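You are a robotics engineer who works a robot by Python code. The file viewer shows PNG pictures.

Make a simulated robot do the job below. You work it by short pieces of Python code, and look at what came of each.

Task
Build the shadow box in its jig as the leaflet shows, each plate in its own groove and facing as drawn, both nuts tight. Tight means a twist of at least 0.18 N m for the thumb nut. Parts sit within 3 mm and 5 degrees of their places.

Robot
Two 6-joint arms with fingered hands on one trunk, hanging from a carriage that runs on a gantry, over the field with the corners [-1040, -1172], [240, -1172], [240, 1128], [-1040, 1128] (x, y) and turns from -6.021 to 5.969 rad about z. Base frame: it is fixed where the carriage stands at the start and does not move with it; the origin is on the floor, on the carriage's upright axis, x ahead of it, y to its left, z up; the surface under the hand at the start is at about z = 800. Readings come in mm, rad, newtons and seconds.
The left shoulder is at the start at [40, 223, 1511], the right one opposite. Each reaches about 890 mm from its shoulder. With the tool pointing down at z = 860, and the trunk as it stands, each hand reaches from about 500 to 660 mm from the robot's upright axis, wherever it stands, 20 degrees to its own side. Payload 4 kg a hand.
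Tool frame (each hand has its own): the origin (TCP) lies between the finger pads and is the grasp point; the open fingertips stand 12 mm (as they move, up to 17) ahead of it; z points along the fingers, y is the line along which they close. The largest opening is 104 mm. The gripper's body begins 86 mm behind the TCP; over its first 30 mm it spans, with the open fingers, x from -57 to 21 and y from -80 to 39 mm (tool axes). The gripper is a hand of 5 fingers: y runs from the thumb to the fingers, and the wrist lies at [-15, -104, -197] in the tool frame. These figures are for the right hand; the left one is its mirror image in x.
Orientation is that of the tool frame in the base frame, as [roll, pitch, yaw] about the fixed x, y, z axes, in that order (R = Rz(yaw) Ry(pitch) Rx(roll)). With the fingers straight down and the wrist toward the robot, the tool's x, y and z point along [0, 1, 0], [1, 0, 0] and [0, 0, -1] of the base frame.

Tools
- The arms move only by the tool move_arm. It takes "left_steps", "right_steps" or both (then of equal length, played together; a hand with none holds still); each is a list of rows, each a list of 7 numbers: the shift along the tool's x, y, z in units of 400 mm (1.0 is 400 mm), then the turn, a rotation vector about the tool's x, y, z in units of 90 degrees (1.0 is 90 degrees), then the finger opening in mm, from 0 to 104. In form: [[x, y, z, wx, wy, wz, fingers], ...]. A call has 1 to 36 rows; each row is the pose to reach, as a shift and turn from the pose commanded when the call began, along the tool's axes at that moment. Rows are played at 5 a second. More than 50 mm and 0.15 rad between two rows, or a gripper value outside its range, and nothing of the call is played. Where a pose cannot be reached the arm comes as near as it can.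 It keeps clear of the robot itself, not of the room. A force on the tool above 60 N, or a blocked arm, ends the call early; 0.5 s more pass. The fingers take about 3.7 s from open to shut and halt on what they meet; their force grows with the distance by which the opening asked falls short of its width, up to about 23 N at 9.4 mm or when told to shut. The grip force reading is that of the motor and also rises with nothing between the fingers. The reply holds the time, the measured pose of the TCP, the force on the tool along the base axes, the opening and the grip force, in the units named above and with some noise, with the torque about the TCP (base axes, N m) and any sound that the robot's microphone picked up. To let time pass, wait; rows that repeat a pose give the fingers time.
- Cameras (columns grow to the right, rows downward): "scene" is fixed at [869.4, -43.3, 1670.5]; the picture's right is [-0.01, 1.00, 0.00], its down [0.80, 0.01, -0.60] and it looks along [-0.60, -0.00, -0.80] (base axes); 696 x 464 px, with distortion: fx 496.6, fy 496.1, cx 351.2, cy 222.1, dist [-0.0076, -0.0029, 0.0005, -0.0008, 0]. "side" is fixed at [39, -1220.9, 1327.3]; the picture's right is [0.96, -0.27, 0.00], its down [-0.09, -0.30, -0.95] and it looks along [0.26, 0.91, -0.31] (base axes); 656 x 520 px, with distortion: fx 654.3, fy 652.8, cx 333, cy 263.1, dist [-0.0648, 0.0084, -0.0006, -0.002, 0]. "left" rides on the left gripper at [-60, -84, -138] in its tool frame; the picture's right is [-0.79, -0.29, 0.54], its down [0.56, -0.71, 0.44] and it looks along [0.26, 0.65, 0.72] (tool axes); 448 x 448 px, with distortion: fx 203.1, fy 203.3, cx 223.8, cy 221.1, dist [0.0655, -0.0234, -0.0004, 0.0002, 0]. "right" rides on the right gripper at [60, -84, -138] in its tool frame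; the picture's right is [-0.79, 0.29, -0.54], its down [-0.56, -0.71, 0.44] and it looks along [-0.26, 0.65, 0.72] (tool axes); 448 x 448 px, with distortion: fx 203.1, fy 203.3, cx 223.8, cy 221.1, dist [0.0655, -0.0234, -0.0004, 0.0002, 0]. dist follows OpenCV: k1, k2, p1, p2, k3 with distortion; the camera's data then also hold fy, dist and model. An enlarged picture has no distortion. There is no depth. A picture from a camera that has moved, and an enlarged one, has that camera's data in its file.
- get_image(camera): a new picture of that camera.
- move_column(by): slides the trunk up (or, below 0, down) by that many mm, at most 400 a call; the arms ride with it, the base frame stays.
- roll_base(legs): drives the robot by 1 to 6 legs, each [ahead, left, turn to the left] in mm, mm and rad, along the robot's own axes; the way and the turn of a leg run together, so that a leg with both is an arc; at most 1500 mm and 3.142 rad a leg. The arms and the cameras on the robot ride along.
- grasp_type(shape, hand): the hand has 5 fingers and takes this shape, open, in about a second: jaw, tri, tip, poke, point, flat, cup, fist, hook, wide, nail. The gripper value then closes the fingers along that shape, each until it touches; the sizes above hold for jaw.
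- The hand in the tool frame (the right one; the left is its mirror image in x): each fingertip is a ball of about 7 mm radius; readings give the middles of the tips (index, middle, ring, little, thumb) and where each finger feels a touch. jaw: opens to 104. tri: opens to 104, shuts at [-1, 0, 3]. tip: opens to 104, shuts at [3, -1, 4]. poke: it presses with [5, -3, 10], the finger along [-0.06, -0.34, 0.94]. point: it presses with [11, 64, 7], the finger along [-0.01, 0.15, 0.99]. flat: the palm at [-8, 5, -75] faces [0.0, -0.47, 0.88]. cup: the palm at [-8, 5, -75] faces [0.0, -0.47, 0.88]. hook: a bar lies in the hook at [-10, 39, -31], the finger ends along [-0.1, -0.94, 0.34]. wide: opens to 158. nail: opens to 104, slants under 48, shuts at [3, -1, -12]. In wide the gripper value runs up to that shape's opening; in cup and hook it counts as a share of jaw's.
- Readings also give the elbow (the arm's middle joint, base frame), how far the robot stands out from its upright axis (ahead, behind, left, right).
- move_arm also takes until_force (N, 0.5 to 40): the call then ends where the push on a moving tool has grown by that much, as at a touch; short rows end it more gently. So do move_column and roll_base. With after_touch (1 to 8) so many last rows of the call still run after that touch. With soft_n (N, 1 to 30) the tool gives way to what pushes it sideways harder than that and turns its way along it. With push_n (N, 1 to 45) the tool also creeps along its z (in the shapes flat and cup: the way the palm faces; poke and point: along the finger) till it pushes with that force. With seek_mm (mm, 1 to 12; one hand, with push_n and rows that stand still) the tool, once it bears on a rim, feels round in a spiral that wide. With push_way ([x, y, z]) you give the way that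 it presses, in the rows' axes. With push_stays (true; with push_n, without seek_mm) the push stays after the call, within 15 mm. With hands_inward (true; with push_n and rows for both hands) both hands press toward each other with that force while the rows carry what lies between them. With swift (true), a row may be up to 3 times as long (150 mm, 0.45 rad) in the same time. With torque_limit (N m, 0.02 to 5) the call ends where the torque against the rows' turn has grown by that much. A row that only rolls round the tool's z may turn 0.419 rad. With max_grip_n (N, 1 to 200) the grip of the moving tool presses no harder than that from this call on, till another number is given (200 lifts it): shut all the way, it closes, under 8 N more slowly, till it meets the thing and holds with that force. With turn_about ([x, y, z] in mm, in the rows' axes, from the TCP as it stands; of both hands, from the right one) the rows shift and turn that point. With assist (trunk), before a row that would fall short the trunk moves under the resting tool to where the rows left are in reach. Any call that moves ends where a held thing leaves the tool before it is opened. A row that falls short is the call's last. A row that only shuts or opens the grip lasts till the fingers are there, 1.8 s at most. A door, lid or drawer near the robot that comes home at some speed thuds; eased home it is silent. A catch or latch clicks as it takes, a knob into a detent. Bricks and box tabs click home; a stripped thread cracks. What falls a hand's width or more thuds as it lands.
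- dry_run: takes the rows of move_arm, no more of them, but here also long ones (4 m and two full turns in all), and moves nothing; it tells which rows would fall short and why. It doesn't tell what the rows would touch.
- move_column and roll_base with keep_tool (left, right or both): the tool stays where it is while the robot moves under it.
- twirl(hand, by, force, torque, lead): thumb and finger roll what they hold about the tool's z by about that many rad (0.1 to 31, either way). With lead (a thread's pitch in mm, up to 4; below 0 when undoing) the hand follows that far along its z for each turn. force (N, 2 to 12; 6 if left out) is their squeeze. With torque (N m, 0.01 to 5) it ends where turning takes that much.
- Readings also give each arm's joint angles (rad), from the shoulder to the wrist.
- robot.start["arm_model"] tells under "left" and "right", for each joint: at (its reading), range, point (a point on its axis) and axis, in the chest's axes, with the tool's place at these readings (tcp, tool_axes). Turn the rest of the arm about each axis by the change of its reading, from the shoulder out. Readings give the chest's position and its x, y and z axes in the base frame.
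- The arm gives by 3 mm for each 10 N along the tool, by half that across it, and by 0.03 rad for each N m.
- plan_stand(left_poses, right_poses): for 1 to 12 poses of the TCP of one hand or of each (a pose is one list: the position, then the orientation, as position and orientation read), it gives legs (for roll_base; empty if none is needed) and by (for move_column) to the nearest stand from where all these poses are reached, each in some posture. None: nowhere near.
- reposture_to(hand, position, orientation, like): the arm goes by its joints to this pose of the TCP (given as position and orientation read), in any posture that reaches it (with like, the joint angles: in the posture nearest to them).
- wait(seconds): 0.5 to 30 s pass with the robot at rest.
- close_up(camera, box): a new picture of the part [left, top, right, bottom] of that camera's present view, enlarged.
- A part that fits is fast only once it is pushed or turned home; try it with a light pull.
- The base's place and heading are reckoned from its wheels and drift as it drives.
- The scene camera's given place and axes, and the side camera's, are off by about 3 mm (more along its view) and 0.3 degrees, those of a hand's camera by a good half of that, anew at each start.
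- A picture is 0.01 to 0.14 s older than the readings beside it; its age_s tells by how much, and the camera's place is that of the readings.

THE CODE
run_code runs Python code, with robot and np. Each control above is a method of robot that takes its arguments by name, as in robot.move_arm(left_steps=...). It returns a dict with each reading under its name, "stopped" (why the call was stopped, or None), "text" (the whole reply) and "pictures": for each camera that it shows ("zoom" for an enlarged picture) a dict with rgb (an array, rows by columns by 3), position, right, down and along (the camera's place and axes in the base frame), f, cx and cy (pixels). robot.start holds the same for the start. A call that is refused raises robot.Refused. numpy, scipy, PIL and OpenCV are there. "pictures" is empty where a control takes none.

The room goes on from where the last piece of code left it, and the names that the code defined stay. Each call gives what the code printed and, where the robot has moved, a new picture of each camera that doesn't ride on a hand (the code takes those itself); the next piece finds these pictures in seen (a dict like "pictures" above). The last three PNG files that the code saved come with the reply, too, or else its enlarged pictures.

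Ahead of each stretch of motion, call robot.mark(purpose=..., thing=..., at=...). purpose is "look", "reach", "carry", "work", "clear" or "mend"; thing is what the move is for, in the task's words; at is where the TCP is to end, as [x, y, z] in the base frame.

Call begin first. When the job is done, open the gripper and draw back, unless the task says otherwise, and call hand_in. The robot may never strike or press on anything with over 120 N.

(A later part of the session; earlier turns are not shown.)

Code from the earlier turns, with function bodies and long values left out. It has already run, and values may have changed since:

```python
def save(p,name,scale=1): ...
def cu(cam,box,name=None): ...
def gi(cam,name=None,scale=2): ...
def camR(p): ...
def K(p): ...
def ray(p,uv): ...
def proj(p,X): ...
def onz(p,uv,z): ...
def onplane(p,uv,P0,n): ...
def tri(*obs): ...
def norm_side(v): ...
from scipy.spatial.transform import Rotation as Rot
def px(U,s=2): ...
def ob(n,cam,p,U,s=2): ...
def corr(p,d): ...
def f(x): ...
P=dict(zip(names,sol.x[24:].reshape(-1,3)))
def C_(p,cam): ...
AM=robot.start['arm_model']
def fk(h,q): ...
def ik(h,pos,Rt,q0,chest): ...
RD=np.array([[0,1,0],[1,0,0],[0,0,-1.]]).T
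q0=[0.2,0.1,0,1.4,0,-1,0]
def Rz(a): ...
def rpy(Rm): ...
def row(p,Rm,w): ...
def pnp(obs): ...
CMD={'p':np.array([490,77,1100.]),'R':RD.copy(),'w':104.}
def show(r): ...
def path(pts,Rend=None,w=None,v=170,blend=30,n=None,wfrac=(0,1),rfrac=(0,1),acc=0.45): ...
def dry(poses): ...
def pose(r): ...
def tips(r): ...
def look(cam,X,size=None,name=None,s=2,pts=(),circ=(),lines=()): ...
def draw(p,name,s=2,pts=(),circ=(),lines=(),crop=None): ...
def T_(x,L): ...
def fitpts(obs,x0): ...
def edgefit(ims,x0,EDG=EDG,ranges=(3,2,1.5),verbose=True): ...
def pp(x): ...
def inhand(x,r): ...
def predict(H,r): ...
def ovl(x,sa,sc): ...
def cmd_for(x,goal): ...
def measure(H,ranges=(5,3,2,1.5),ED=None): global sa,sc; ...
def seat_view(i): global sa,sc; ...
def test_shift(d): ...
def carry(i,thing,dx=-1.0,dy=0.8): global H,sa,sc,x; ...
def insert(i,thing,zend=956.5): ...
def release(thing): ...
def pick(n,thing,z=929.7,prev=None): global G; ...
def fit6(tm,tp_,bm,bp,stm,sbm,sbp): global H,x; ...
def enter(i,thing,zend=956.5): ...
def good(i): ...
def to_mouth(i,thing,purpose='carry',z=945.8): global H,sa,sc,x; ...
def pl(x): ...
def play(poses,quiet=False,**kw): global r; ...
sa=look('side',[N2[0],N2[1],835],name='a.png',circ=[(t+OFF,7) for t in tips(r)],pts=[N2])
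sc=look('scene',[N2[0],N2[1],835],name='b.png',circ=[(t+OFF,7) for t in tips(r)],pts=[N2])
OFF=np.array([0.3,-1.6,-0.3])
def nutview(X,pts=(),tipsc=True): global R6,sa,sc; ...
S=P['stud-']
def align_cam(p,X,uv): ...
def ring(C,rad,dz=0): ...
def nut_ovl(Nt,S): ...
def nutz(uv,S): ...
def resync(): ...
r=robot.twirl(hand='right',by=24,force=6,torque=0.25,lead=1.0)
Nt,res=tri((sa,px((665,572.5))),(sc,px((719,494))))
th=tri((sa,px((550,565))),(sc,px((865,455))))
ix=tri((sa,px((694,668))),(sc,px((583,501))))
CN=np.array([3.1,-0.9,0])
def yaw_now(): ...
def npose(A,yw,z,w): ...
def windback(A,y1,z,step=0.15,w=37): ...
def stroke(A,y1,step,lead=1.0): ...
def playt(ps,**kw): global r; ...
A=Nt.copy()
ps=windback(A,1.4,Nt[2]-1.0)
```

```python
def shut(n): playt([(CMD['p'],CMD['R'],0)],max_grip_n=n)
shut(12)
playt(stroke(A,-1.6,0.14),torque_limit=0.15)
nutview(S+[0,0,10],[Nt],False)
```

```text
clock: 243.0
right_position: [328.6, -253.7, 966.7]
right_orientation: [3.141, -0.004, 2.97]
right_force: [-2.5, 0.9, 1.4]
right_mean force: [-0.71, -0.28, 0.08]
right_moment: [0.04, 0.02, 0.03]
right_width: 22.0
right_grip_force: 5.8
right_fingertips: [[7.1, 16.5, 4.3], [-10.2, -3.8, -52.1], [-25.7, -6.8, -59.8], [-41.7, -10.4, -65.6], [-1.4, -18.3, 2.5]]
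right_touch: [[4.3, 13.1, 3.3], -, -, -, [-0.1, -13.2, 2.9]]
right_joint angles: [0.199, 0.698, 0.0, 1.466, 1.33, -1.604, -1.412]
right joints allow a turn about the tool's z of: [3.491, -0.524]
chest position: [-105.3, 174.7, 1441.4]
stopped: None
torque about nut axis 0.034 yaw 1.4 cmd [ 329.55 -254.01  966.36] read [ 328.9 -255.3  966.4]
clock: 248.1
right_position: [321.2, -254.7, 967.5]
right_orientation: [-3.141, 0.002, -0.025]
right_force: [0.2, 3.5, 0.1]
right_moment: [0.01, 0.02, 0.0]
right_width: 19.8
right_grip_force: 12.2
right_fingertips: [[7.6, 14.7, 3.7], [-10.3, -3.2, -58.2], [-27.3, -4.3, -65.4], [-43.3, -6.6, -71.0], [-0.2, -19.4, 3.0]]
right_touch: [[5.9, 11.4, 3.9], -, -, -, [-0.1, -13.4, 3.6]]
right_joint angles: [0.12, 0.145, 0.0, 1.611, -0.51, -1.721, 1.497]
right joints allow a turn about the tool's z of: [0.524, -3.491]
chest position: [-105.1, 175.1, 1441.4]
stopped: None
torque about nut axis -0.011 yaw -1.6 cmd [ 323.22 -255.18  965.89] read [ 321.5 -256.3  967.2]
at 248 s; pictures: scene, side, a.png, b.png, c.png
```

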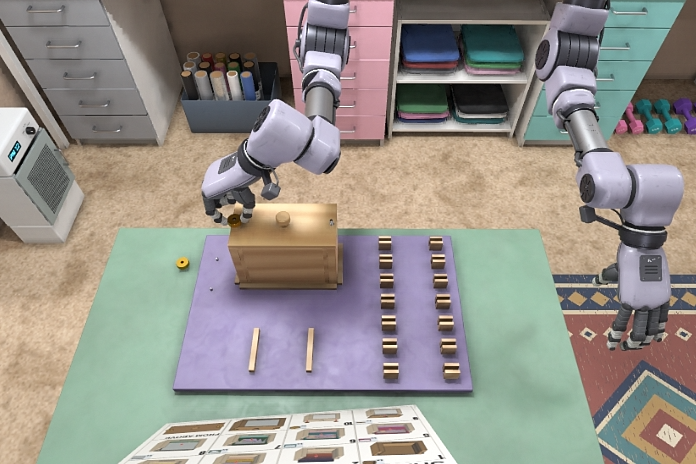

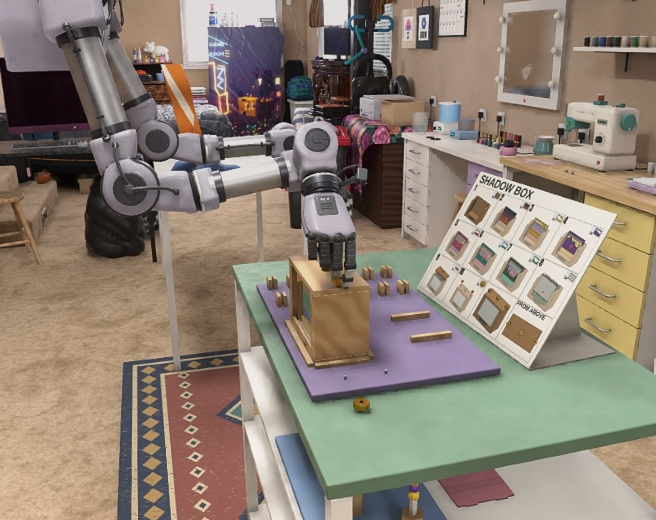

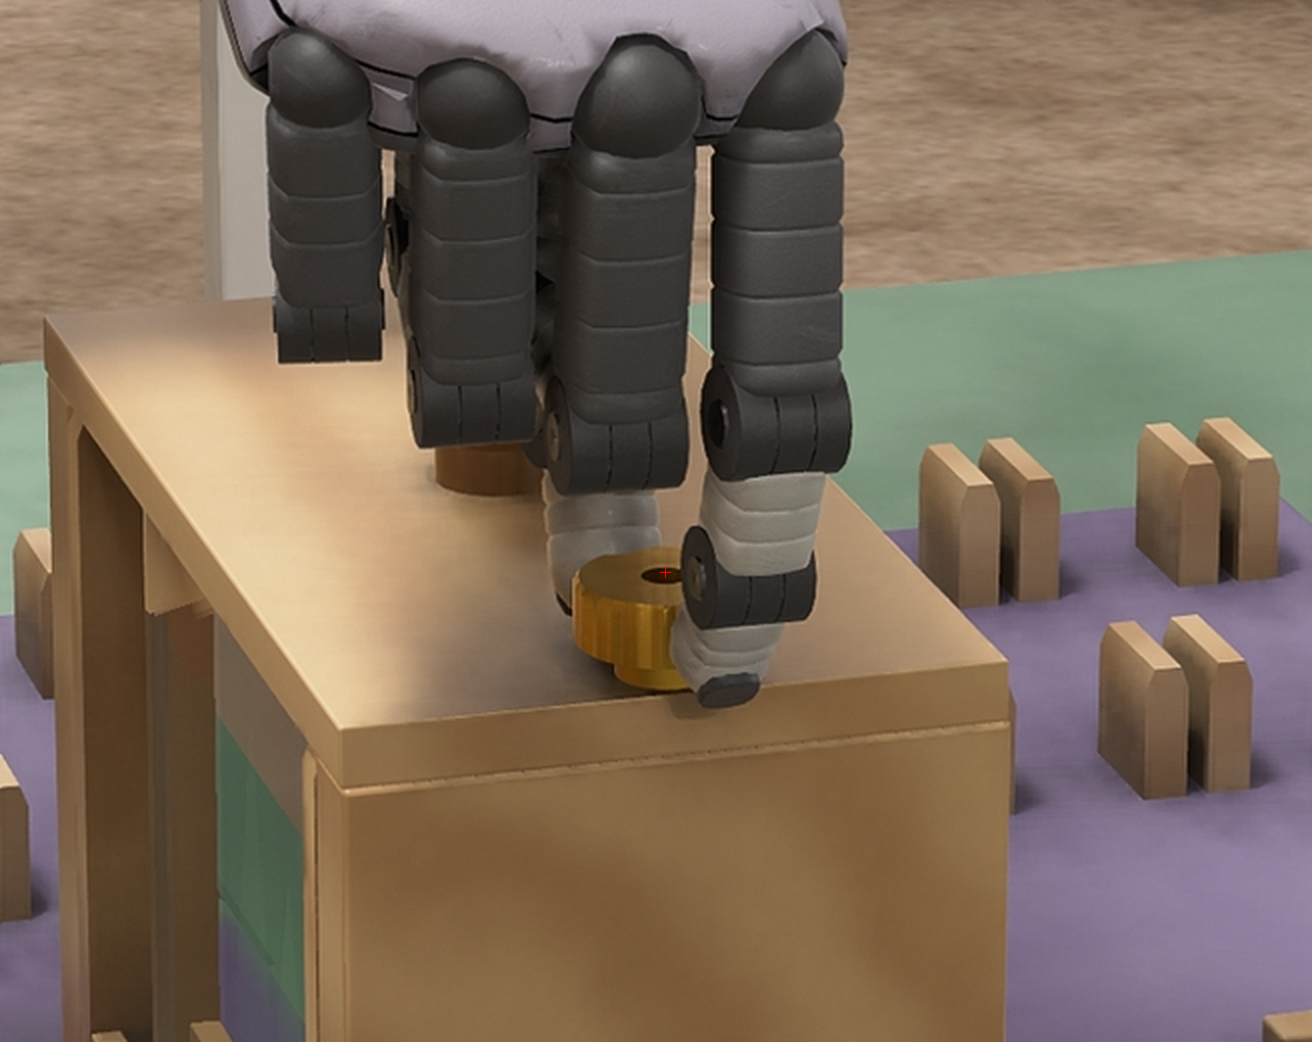

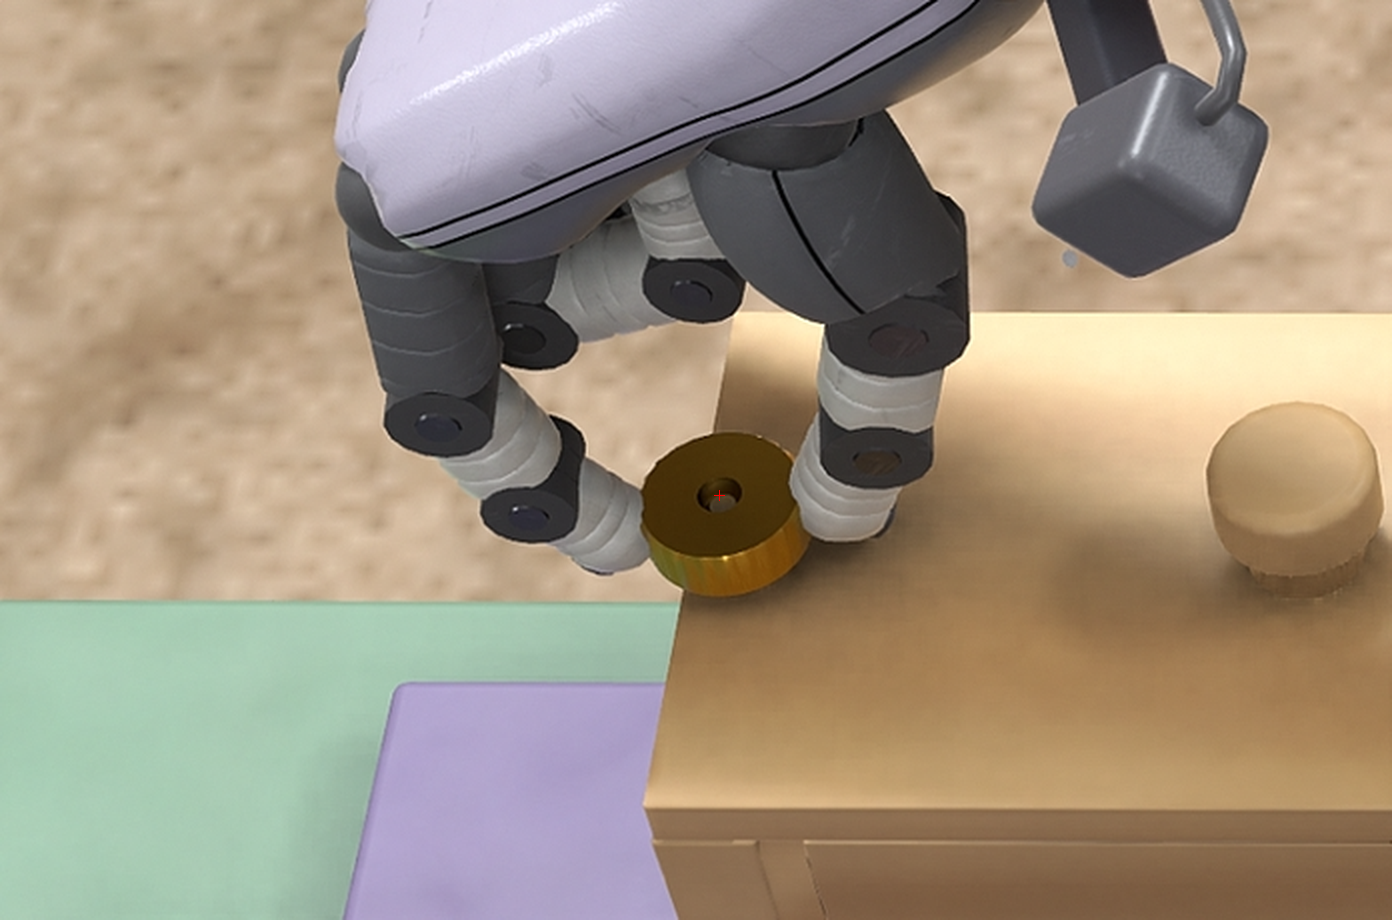

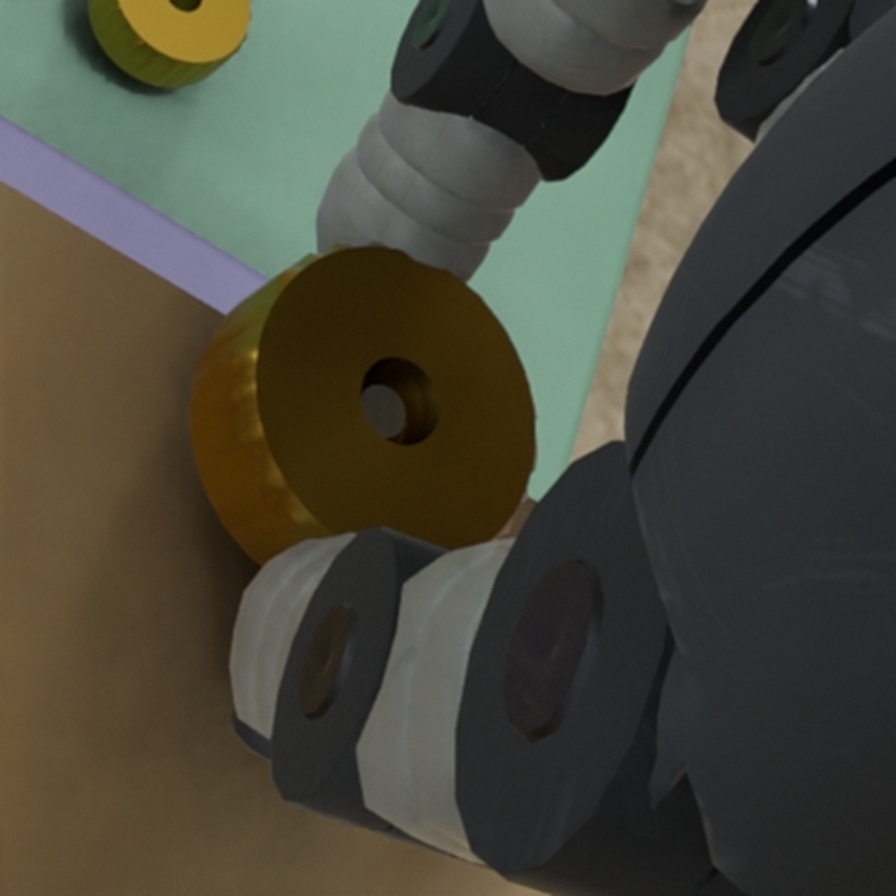

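```python
CMD['p']=CMD['p']+[-0.9,-0.7,0.5]
def brief():
    p_,R_=pose(r);M=np.array(r['right_moment'])+np.cross(-(R_@CN)/1000,r['right_force'])
    ex=[l for l in r['text'].split('\n') if not l.startswith(('left_','right','stands','chest','trunk','robot x','clock'))]
    print('t',r['clock'],'Mz',round(M[2],3),'F',r['right_force'],'grip',r['right_grip_force'],'w',r['right_width'],'yaw',round(yaw_now(),3),'read-cmd',p_+OFF-CMD['p'],ex)
def playt(ps,**kw):
    global r
    r=robot.move_arm(right_steps=[row(*p) for p in ps],**kw)
    if r['stopped']:
        M=pose(r)[1]@RD.T;yw=np.arctan2(M[1,0],M[0,0])
        ys=[np.arctan2(*(p[1]@RD.T)[[1,0],0]) for p in ps];k=int(np.argmin(np.abs(np.array(ys)-yw)))
        CMD['p'],CMD['R'],CMD['w']=npose(A,yw,ps[k][0][2],ps[k][2])
    else: CMD['p'],CMD['R'],CMD['w']=np.array(ps[-1][0],float),ps[-1][1],ps[-1][2]
    brief()
def regrip(y1,z,n):
    ps=[(CMD['p'],CMD['R'],31)]+windback(A,y1,z,w=35);ps.append((ps[-1][0],ps[-1][1],0))
    playt(ps,max_grip_n=n)
regrip(1.4,965.8,14)
playt(stroke(A,-1.6,0.12),torque_limit=0.15)
nutview(S+[0,0,10],[Nt],False)
```

```text
t 255.4 Mz -0.023 F [-1.0, -0.9, -0.1] grip 13.9 w 19.1 yaw 1.4 read-cmd [-0.25 -0.69  0.  ] []
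t 261.2 Mz 0.017 F [-2.3, 0.3, -0.1] grip 13.9 w 17.7 yaw -1.6 read-cmd [ 0.18 -0.52 -1.32] []
at 261 s; pictures: scene, side, a.png, b.png, c.png
```

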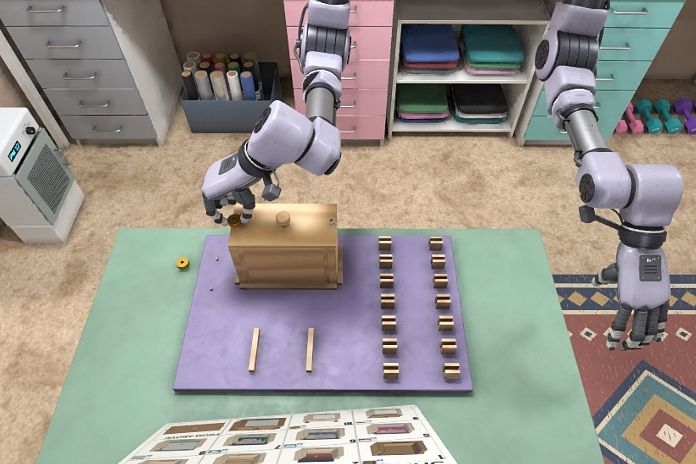

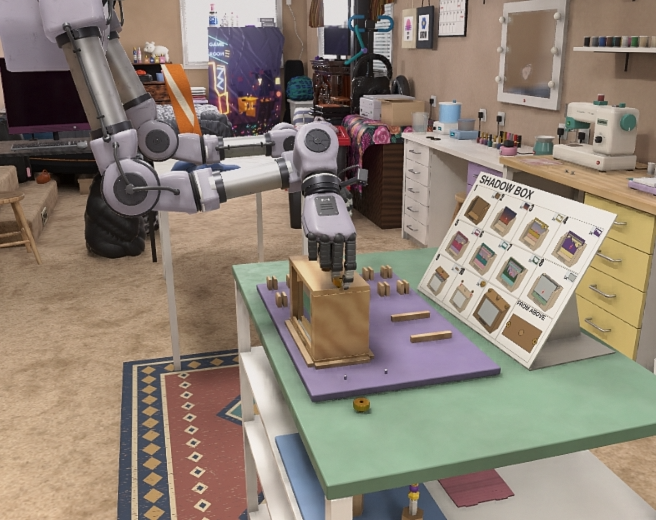

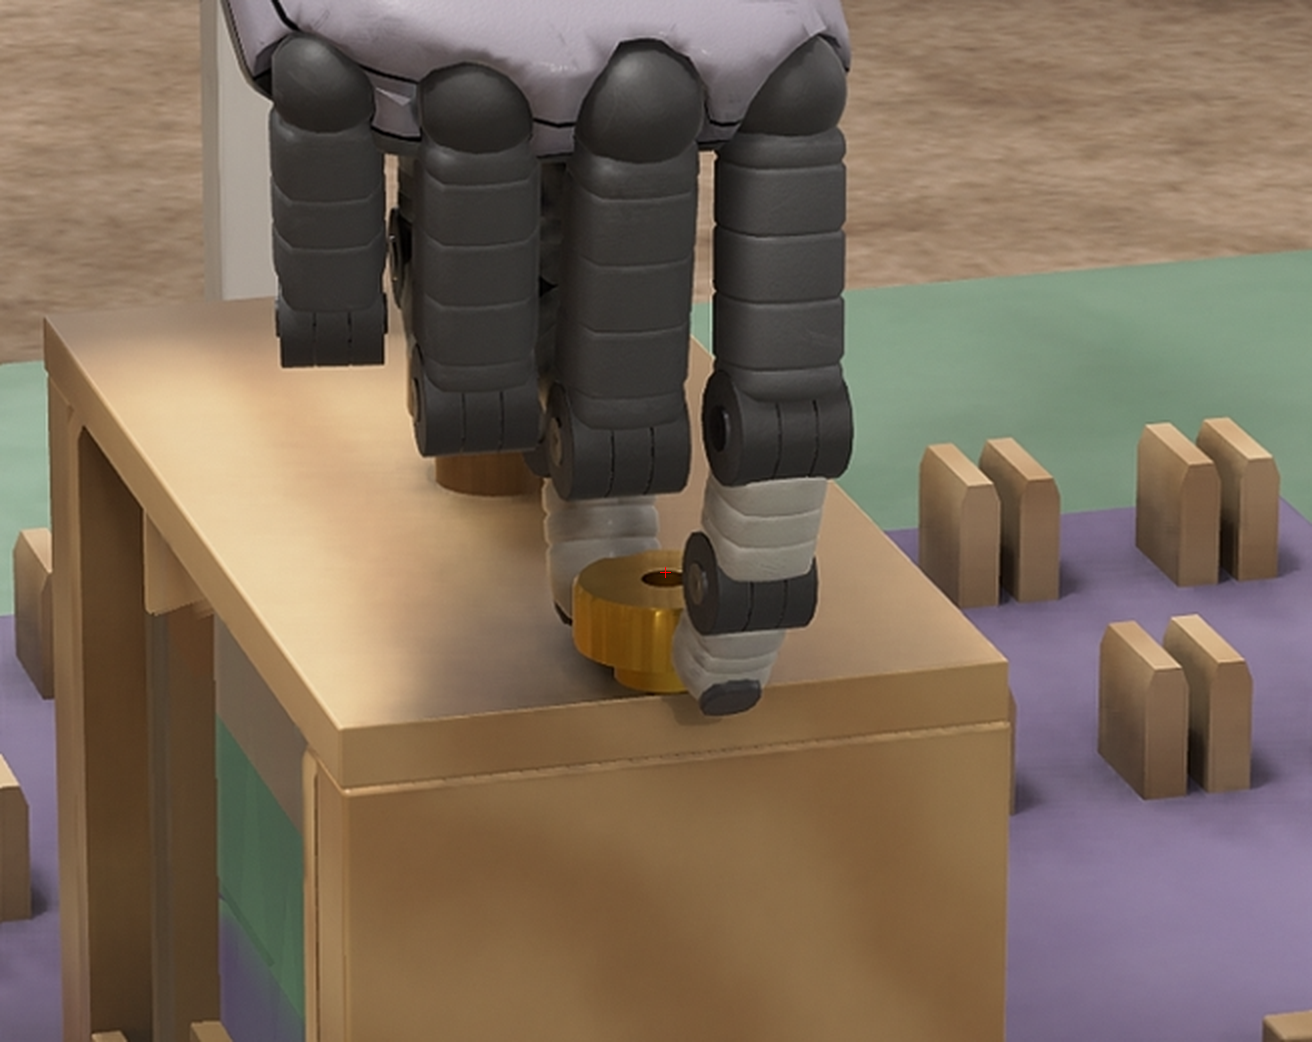

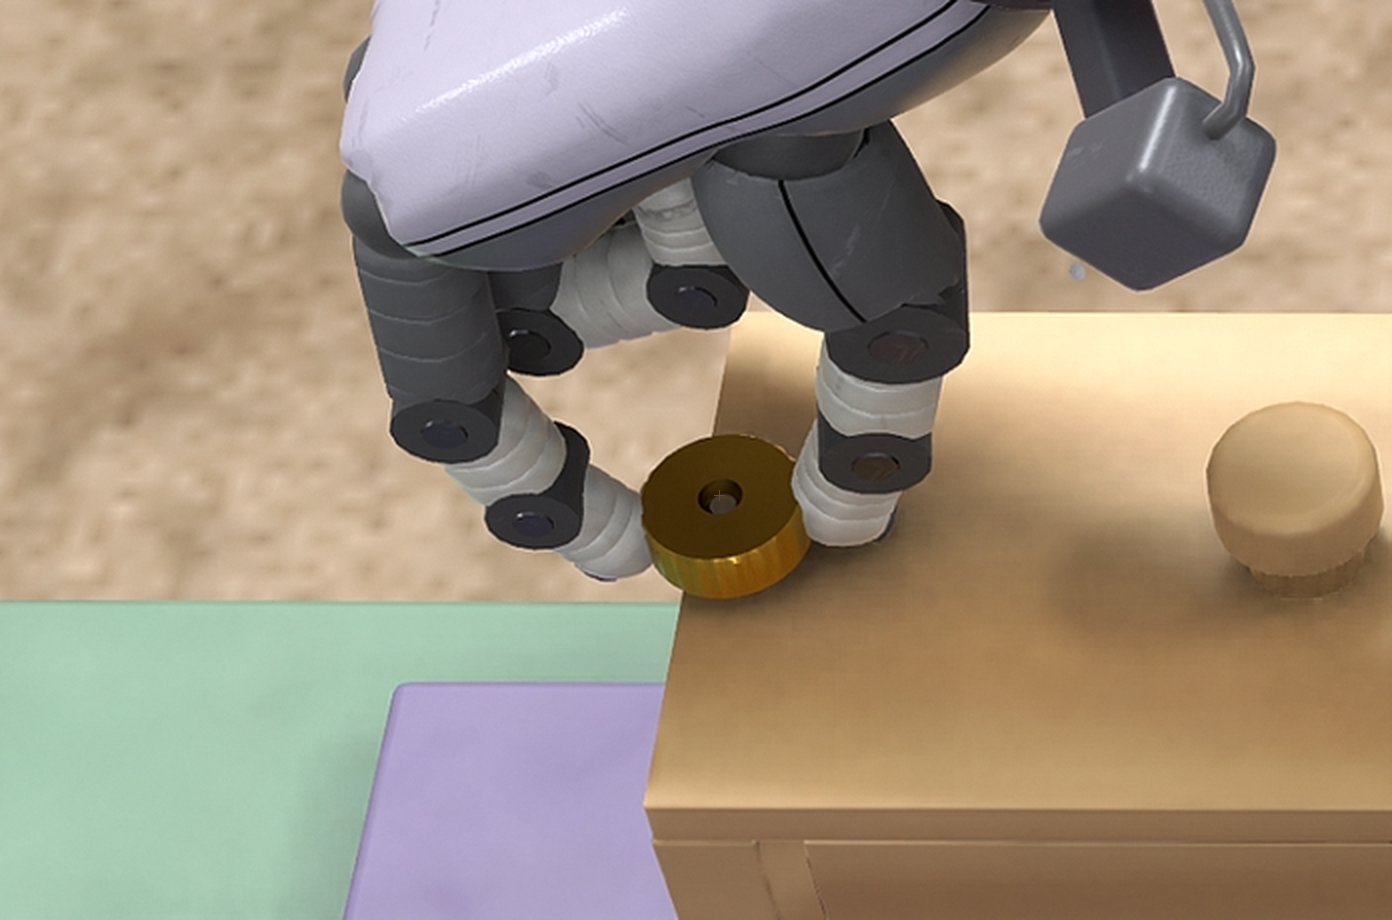

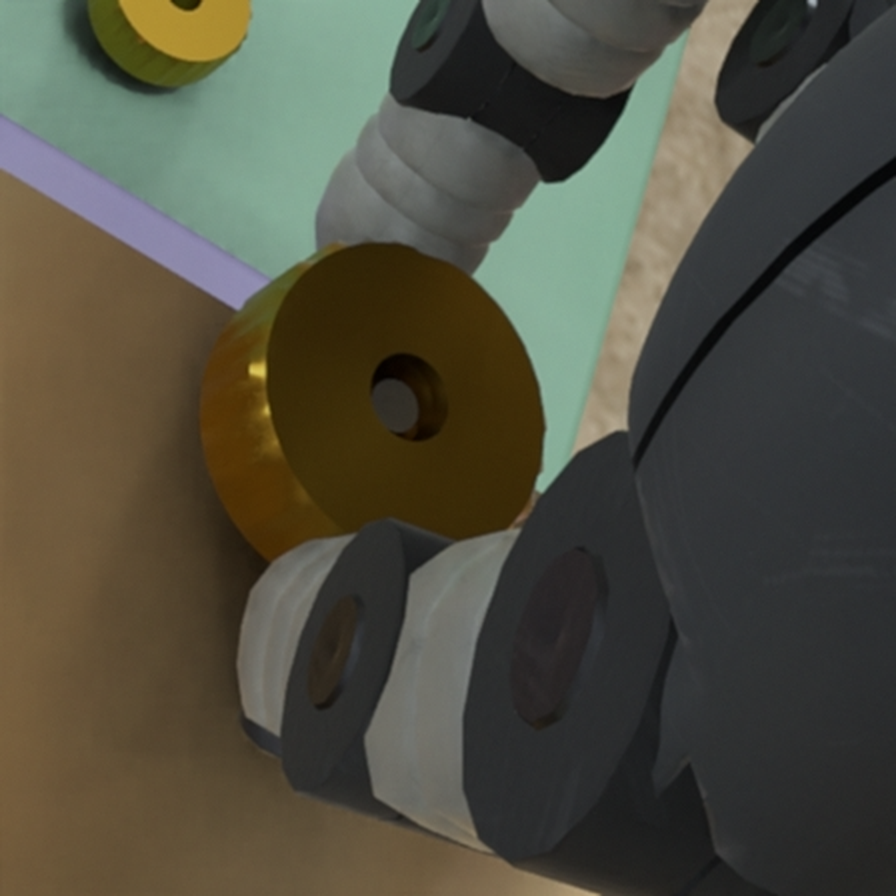

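```python
robot.mark(purpose='work',thing='thumb nut on the near stud',at=[float(v) for v in npose(A,-1.0,965.0,0)[0]])
regrip(1.4,965.3,23)
ps=stroke(A,-1.0,0.07);print(len(ps))
playt(ps,torque_limit=0.24)
print(r['text'])
```

```text
t 268.5 Mz 0.03 F [-2.0, -0.3, 0.2] grip 23.2 w 18.5 yaw 1.4 read-cmd [-0.55 -1.09 -0.7 ] []
36
t 277.0 Mz 0.2 F [-0.5, -0.4, 0.1] grip 23.3 w 18.2 yaw -1.0 read-cmd [ 0.68 -1.09  0.08] []
clock: 277.0
left_position: [478.5, 389.3, 912.3]
left_orientation: [3.141, 0.0, 1.572]
left_force: [0.1, 0.0, 0.8]
left_moment: [-0.01, -0.01, 0.0]
left_width: 103.6
left_grip_force: 0.1
left_shape: jaw
left_fingertips: [[-11.2, 58.2, 3.6], [10.8, 59.2, 4.0], [31.2, 58.7, 0.5], [54.2, 54.3, -17.8], [-0.1, -58.6, 2.8]]
left_joint angles: [0.295, -0.122, 0.0, 1.321, -0.14, -0.972, 0.038]
left_elbow: [63.4, 355.0, 1122.9]
right_position: [324.6, -256.3, 965.3]
right_orientation: [-3.137, 0.002, 0.574]
right_force: [-0.5, -0.4, 0.1]
right_moment: [0.0, -0.01, 0.2]
right_width: 18.2
right_grip_force: 23.3
right_shape: tip
right_fingertips: [[7.6, 14.7, 3.7], [-10.3, -1.4, -59.0], [-27.5, -4.2, -65.5], [-43.0, -7.6, -71.0], [-0.6, -17.1, 2.8]]
right_touch: [[5.8, 12.4, 3.6], -, -, -, [-0.3, -12.5, 2.8]]
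right_joint angles: [-0.051, 0.251, 0.0, 1.798, -0.3, -1.419, 1.051]
right_elbow: [-48.7, -135.1, 1108.0]
right joints allow a turn about the tool's z of: [1.222, -2.967]
trunk travel left (down, up): [-614.0, 186.0]
robot x, y, heading: [-104.8, 175.9, 0.002]
stands out: [660.0, 94.0, 285.0, 485.0]
chest position: [-105.1, 174.7, 1441.4]
chest axes: [[1.0, 0.0008, 0.0], [-0.0008, 1.0, -0.0001], [0.0, 0.0001, 1.0]]
at 277 s; pictures: scene, side
```

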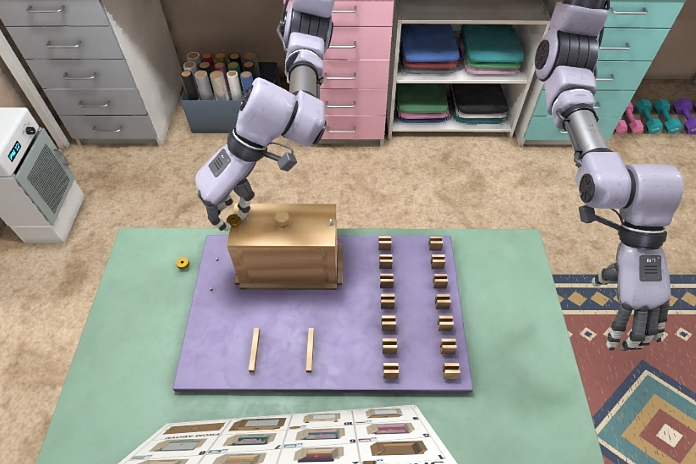

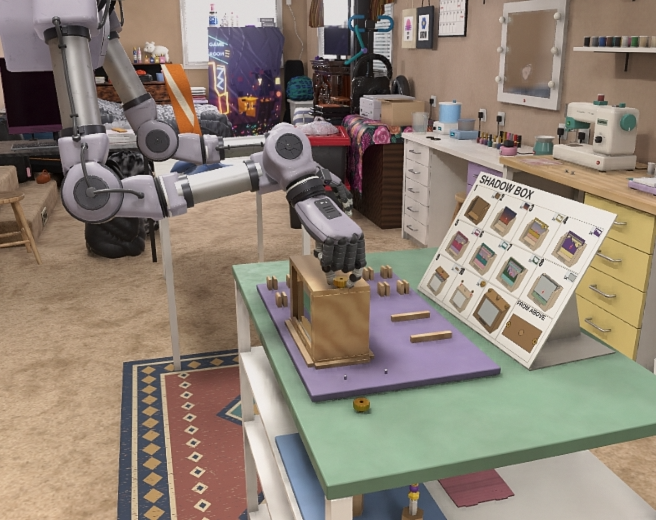

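```python
ps=stroke(A,-1.25,0.025,lead=0);print(len(ps))
playt(ps,torque_limit=0.09)
print(r['right_moment'],r['right_orientation'],r['right_touch'],r['right_fingertips'])
ms=[]
for i in range(4):
    g=robot.get_image(camera='right');ms.append(g.get('right_moment'))
print(ms)
```

```text
12
t 280.1 Mz 0.262 F [0.7, -0.3, 0.7] grip 22.3 w 18.3 yaw -1.208 read-cmd [-0.07 -2.78  0.18] ['stopped in row 12 (right hand): the torque grew by the amount asked; the commanded pose is now the measured one']
[-0.02, -0.03, 0.26] [-3.137, -0.001, 0.363] [[5.8, 11.9, 4.1], None, None, None, [0.8, -12.8, 3.6]] [[7.6, 14.7, 3.7], [-10.3, -1.4, -59.0], [-27.5, -4.2, -65.5], [-43.0, -7.6, -71.0], [-0.5, -17.1, 3.0]]
[None, None, None, None]
at 280 s; pictures: scene, side
```

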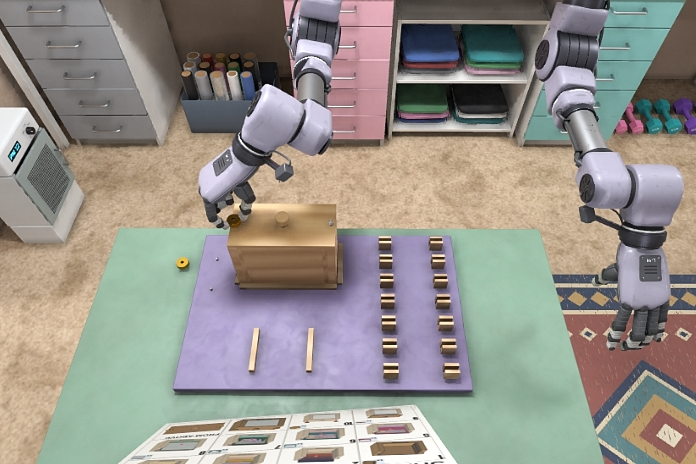

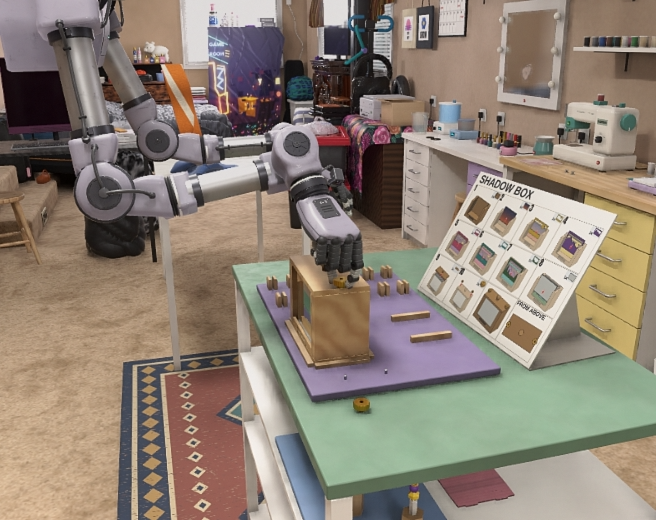

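```python
print(g['text'])
print({k:np.round(v,2) for k,v in P.items() if 'nut' in k or 'stud' in k})
sa=look('side',P['stud+'],name='a.png',pts=[P['stud+']]);sc=look('scene',P['stud+'],name='b.png',pts=[P['stud+']])
s3=look('side',A,name='c.png',pts=[[A[0],A[1],966.25]])
```

```text
taken
{'stud-': array([ 325.36, -254.92,  964.46]), 'stud+': array([325.43, -80.93, 964.46]), 'nut1': array([ 319.51, -390.36,  813.56]), 'nut2': array([ 368.7 , -373.25,  813.56])}
at 280 s; pictures: a.png, b.png, c.png
```

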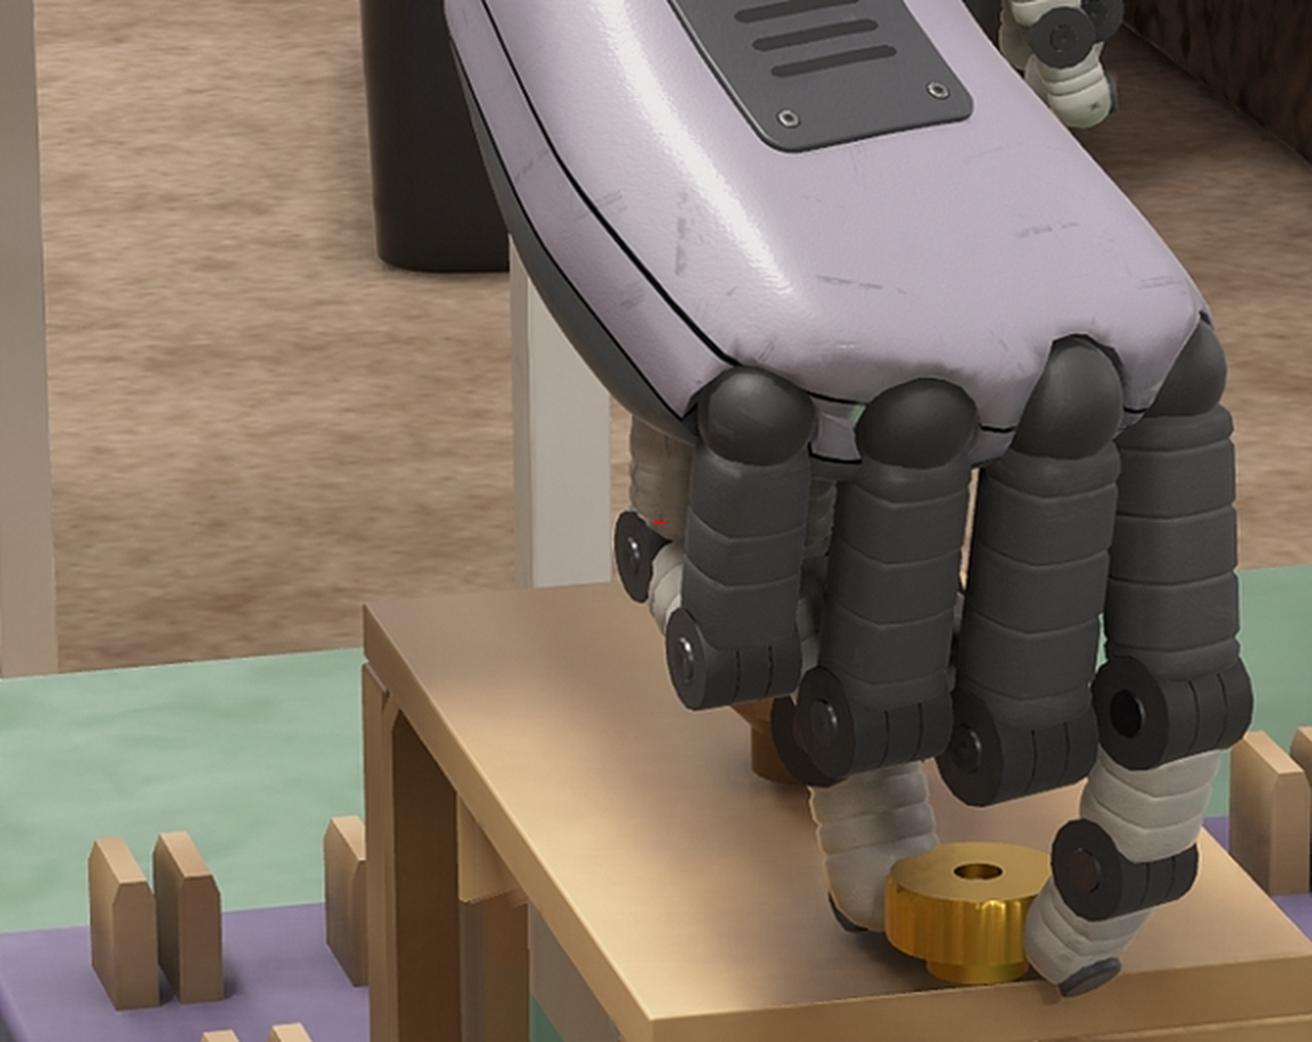

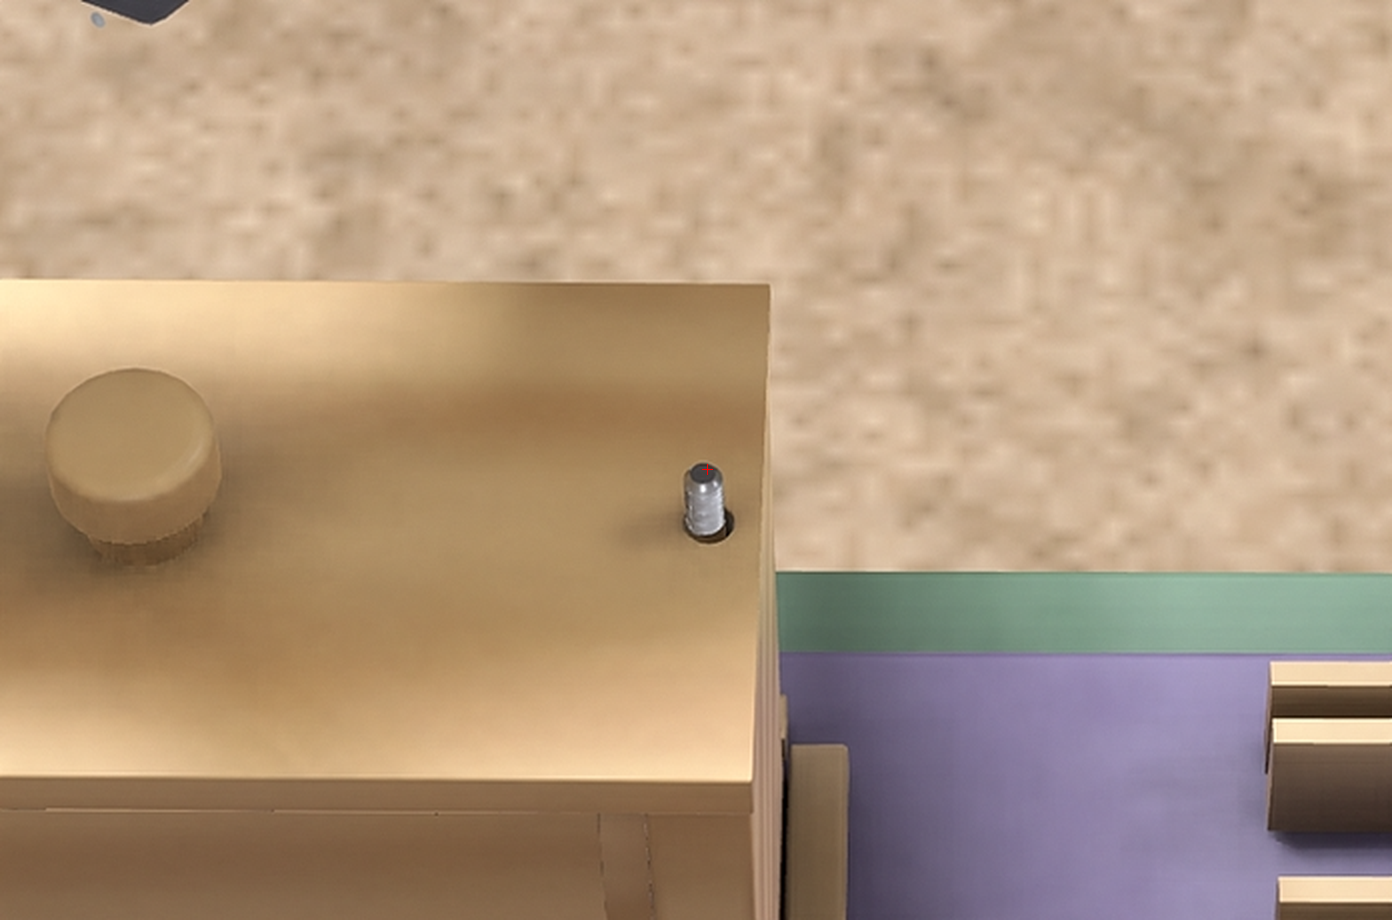

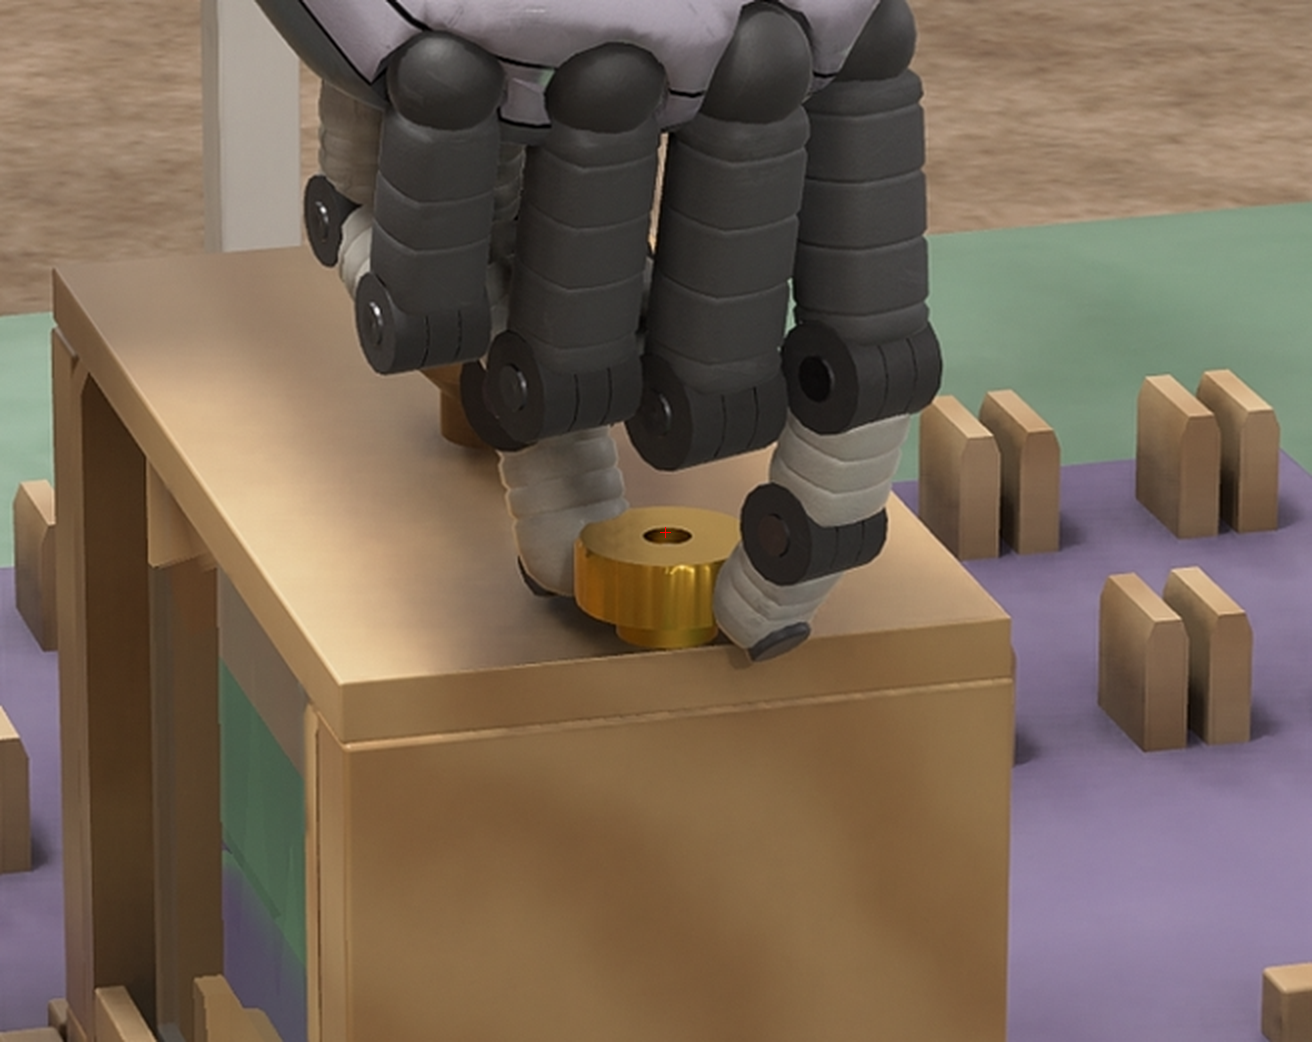

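```python
B=np.array([326.0,-80.4,968])
for sgn in (1,-1):
    ps=[(np.array([323,-255,1005.]),Rz(-0.6)@RD,41),(np.array([323,-200,1005.]),RD,41),npose(B,0.3,1005,41),npose(B,0.3,968,41)]+[npose(B,0.3+sgn*0.15*k,968,41) for k in range(1,20)]
    print(sgn);dry(ps)
ch=np.array(r['chest position']);q=np.array(r['right_joint angles'])
print(AM['right']['range'])
q,_,_=ik('right',npose(B,0.3,968,0)[0],Rz(0.3)@RD,[-0.3,0.3,0,1.8,0,-1.2,0],ch);q0=q
for yw in np.arange(0.3,3.2,0.25):
    q,e,m=ik('right',npose(B,yw,968,0)[0],Rz(yw)@RD,q,ch);print(round(yw,2),q,round(e,1),round(m,2))
q=q0
for yw in np.arange(0.3,-1.7,-0.25):
    q,e,m=ik('right',npose(B,yw,968,0)[0],Rz(yw)@RD,q,ch);print(round(yw,2),q,round(e,1),round(m,2))
```

```text
1
right hand would fall short: row 15, 16, 17, 18, 19, 20, 21, 22, 23 (row 15: the arm would meet the robot's body; short by 0.0 mm and 3.997 rad; no clear posture reaches the last pose from here; it does with the tool turned by [0.367, -0.367, 0.0] rad about the base axes; with assist the robot looks for a place from which the rows are in reach)
right fingertips at the last pose, as now bent (base frame): [[311.0, -84.0, 964.0], [328.0, -67.0, 1028.0], [330.0, -50.0, 1035.0], [333.0, -34.0, 1040.0], [343.0, -77.0, 966.0]]
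-1
right hand would fall short: row 9, 10, 11, 12, 13, 14, 15, 16, 17, 18, 19, 20, 21, 22, 23 (row 9: the arm would meet the robot's body; short by 0.0 mm and 0.07 rad; the last pose is in reach with the trunk moved by 100.0 mm; with assist the robot looks for a place from which the rows are in reach)
right fingertips at the last pose, as now bent (base frame): [[316.0, -92.0, 964.0], [321.0, -69.0, 1028.0], [313.0, -54.0, 1035.0], [307.0, -39.0, 1040.0], [339.0, -69.0, 966.0]]
[[-1.15192, 2.96706], [-0.40143, 2.56563], [0.0, 0.0], [0.03491, 2.51327], [-2.86234, 2.86234], [-2.00713, 2.00713], [-3.00197, 3.00197]]
0.3 [-0.11  0.08  0.    2.04  0.25 -1.3  -0.26] 0.0 0.48
0.55 [-0.08  0.18  0.    2.02  0.47 -1.34 -0.45] 0.0 0.49
0.8 [-0.04  0.25  0.    1.98  0.67 -1.42 -0.65] 0.0 0.54
1.05 [ 0.03  0.29  0.    1.91  0.82 -1.52 -0.87] 0.0 0.49
1.3 [ 0.11  0.3   0.    1.83  0.92 -1.65 -1.08] 0.0 0.35
1.55 [ 0.19  0.28  0.    1.74  0.96 -1.81 -1.3 ] 0.0 0.2
1.8 [ 0.27  0.23  0.    1.65  0.93 -1.97 -1.52] 0.0 0.04
2.05 [ 0.28  0.23  0.    1.61  0.93 -2.01 -1.74] 21.3 0.0
2.3 [ 0.26  0.22  0.    1.6   0.9  -2.01 -1.97] 49.6 0.0
2.55 [ 0.26  0.16  0.    1.56  0.73 -2.01 -2.25] 75.8 0.0
2.8 [ 1.06 -0.01  0.    0.03  0.23 -1.92 -2.8 ] 59.1 0.0
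3.05 [ 1.05 -0.05  0.    0.03  0.09 -1.94 -2.98] 59.5 0.0
0.3 [-0.11  0.08  0.    2.04  0.25 -1.3  -0.26] 0.0 0.48
0.05 [-0.13 -0.03  0.    2.03  0.01 -1.26 -0.06] 0.0 0.37
-0.2 [-0.13 -0.13  0.    1.99 -0.23 -1.22  0.14] 0.0 0.27
-0.45 [-0.11 -0.22  0.    1.94 -0.46 -1.21  0.38] 0.0 0.18
-0.7 [-0.09 -0.28  0.    1.87 -0.66 -1.24  0.64] 0.0 0.12
-0.95 [-0.05 -0.32  0.    1.79 -0.82 -1.32  0.9 ] 0.0 0.08
-1.2 [ 0.01 -0.34  0.    1.7  -0.93 -1.44  1.15] 0.0 0.07
-1.45 [ 0.08 -0.34  0.    1.61 -0.98 -1.59  1.39] 0.0 0.07
at 280 s; pictures: scene, side
```

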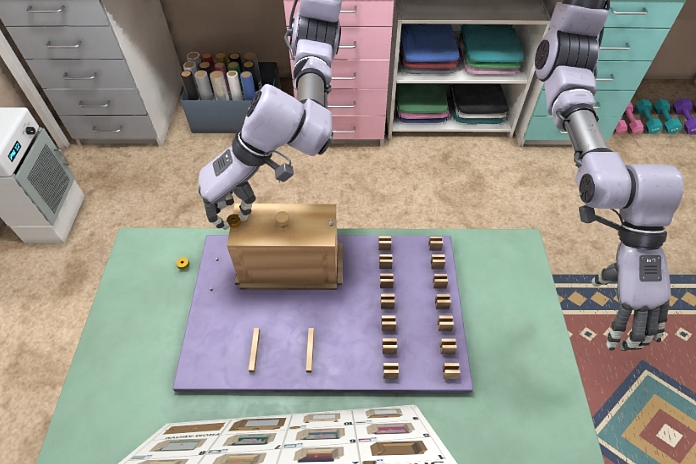

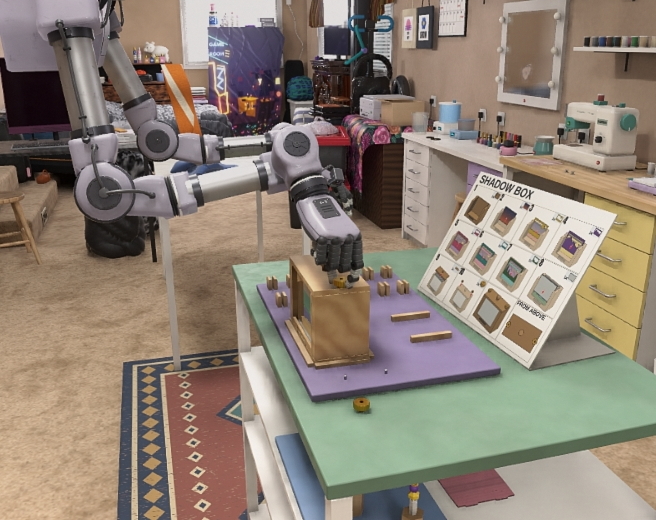

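```python
A_near=A.copy()
CMD['p']=CMD['p']+np.array([0,-1.3,0])
Nt=P['nut1'].copy()
robot.mark(purpose='clear',thing='thumb nut on the near stud',at=[float(CMD['p'][0]),float(CMD['p'][1]),995.])
play([(CMD['p'].copy(),CMD['R'],36)],quiet=True,max_grip_n=8);brief()
G=np.array([Nt[0]+0.9,Nt[1]-3.0,811.8])
robot.mark(purpose='reach',thing='second thumb nut',at=[float(v) for v in G])
p0=CMD['p'].copy()
ps=path([[p0[0],p0[1],1002],[G[0],G[1],1002],[G[0],G[1],836]],Rend=RD,w=41,v=150,blend=[16,60],rfrac=(0.08,0.7))
print(len(ps));dry(ps)
for p in ps: print(np.round(p[0]),round(np.arctan2(*(p[1]@RD.T)[[1,0],0]),2))
```

```text
t 281.6 Mz -0.01 F [0.4, 0.3, -0.3] grip 0.0 w 38.6 yaw -1.208 read-cmd [ 0.03 -1.38  0.18] []
20
every row is in reach
right fingertips at the last pose, as now bent (base frame): [[343.0, -384.0, 831.0], [316.0, -402.0, 883.0], [312.0, -418.0, 891.0], [310.0, -434.0, 898.0], [291.0, -390.0, 832.0]]
[ 324. -258.  969.] -1.21
[ 324. -258.  980.] -1.21
[ 324. -261.  997.] -1.16
[ 323. -277. 1002.] -1.05
[ 323. -294. 1002.] -0.94
[ 322. -312. 1002.] -0.83
[ 322. -329. 1002.] -0.72
[ 322. -347. 1001.] -0.61
[ 321. -364.  997.] -0.5
[ 321. -378.  987.] -0.39
[ 321. -388.  973.] -0.28
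[ 320. -392.  956.] -0.17
[ 320. -393.  939.] -0.06
[ 320. -393.  921.] 0.0
[ 320. -393.  904.] 0.0
[ 320. -393.  886.] 0.0
[ 320. -393.  869.] 0.0
[ 320. -393.  852.] 0.0
[ 320. -393.  840.] 0.0
[ 320. -393.  836.] 0.0
at 282 s; pictures: scene, side
```

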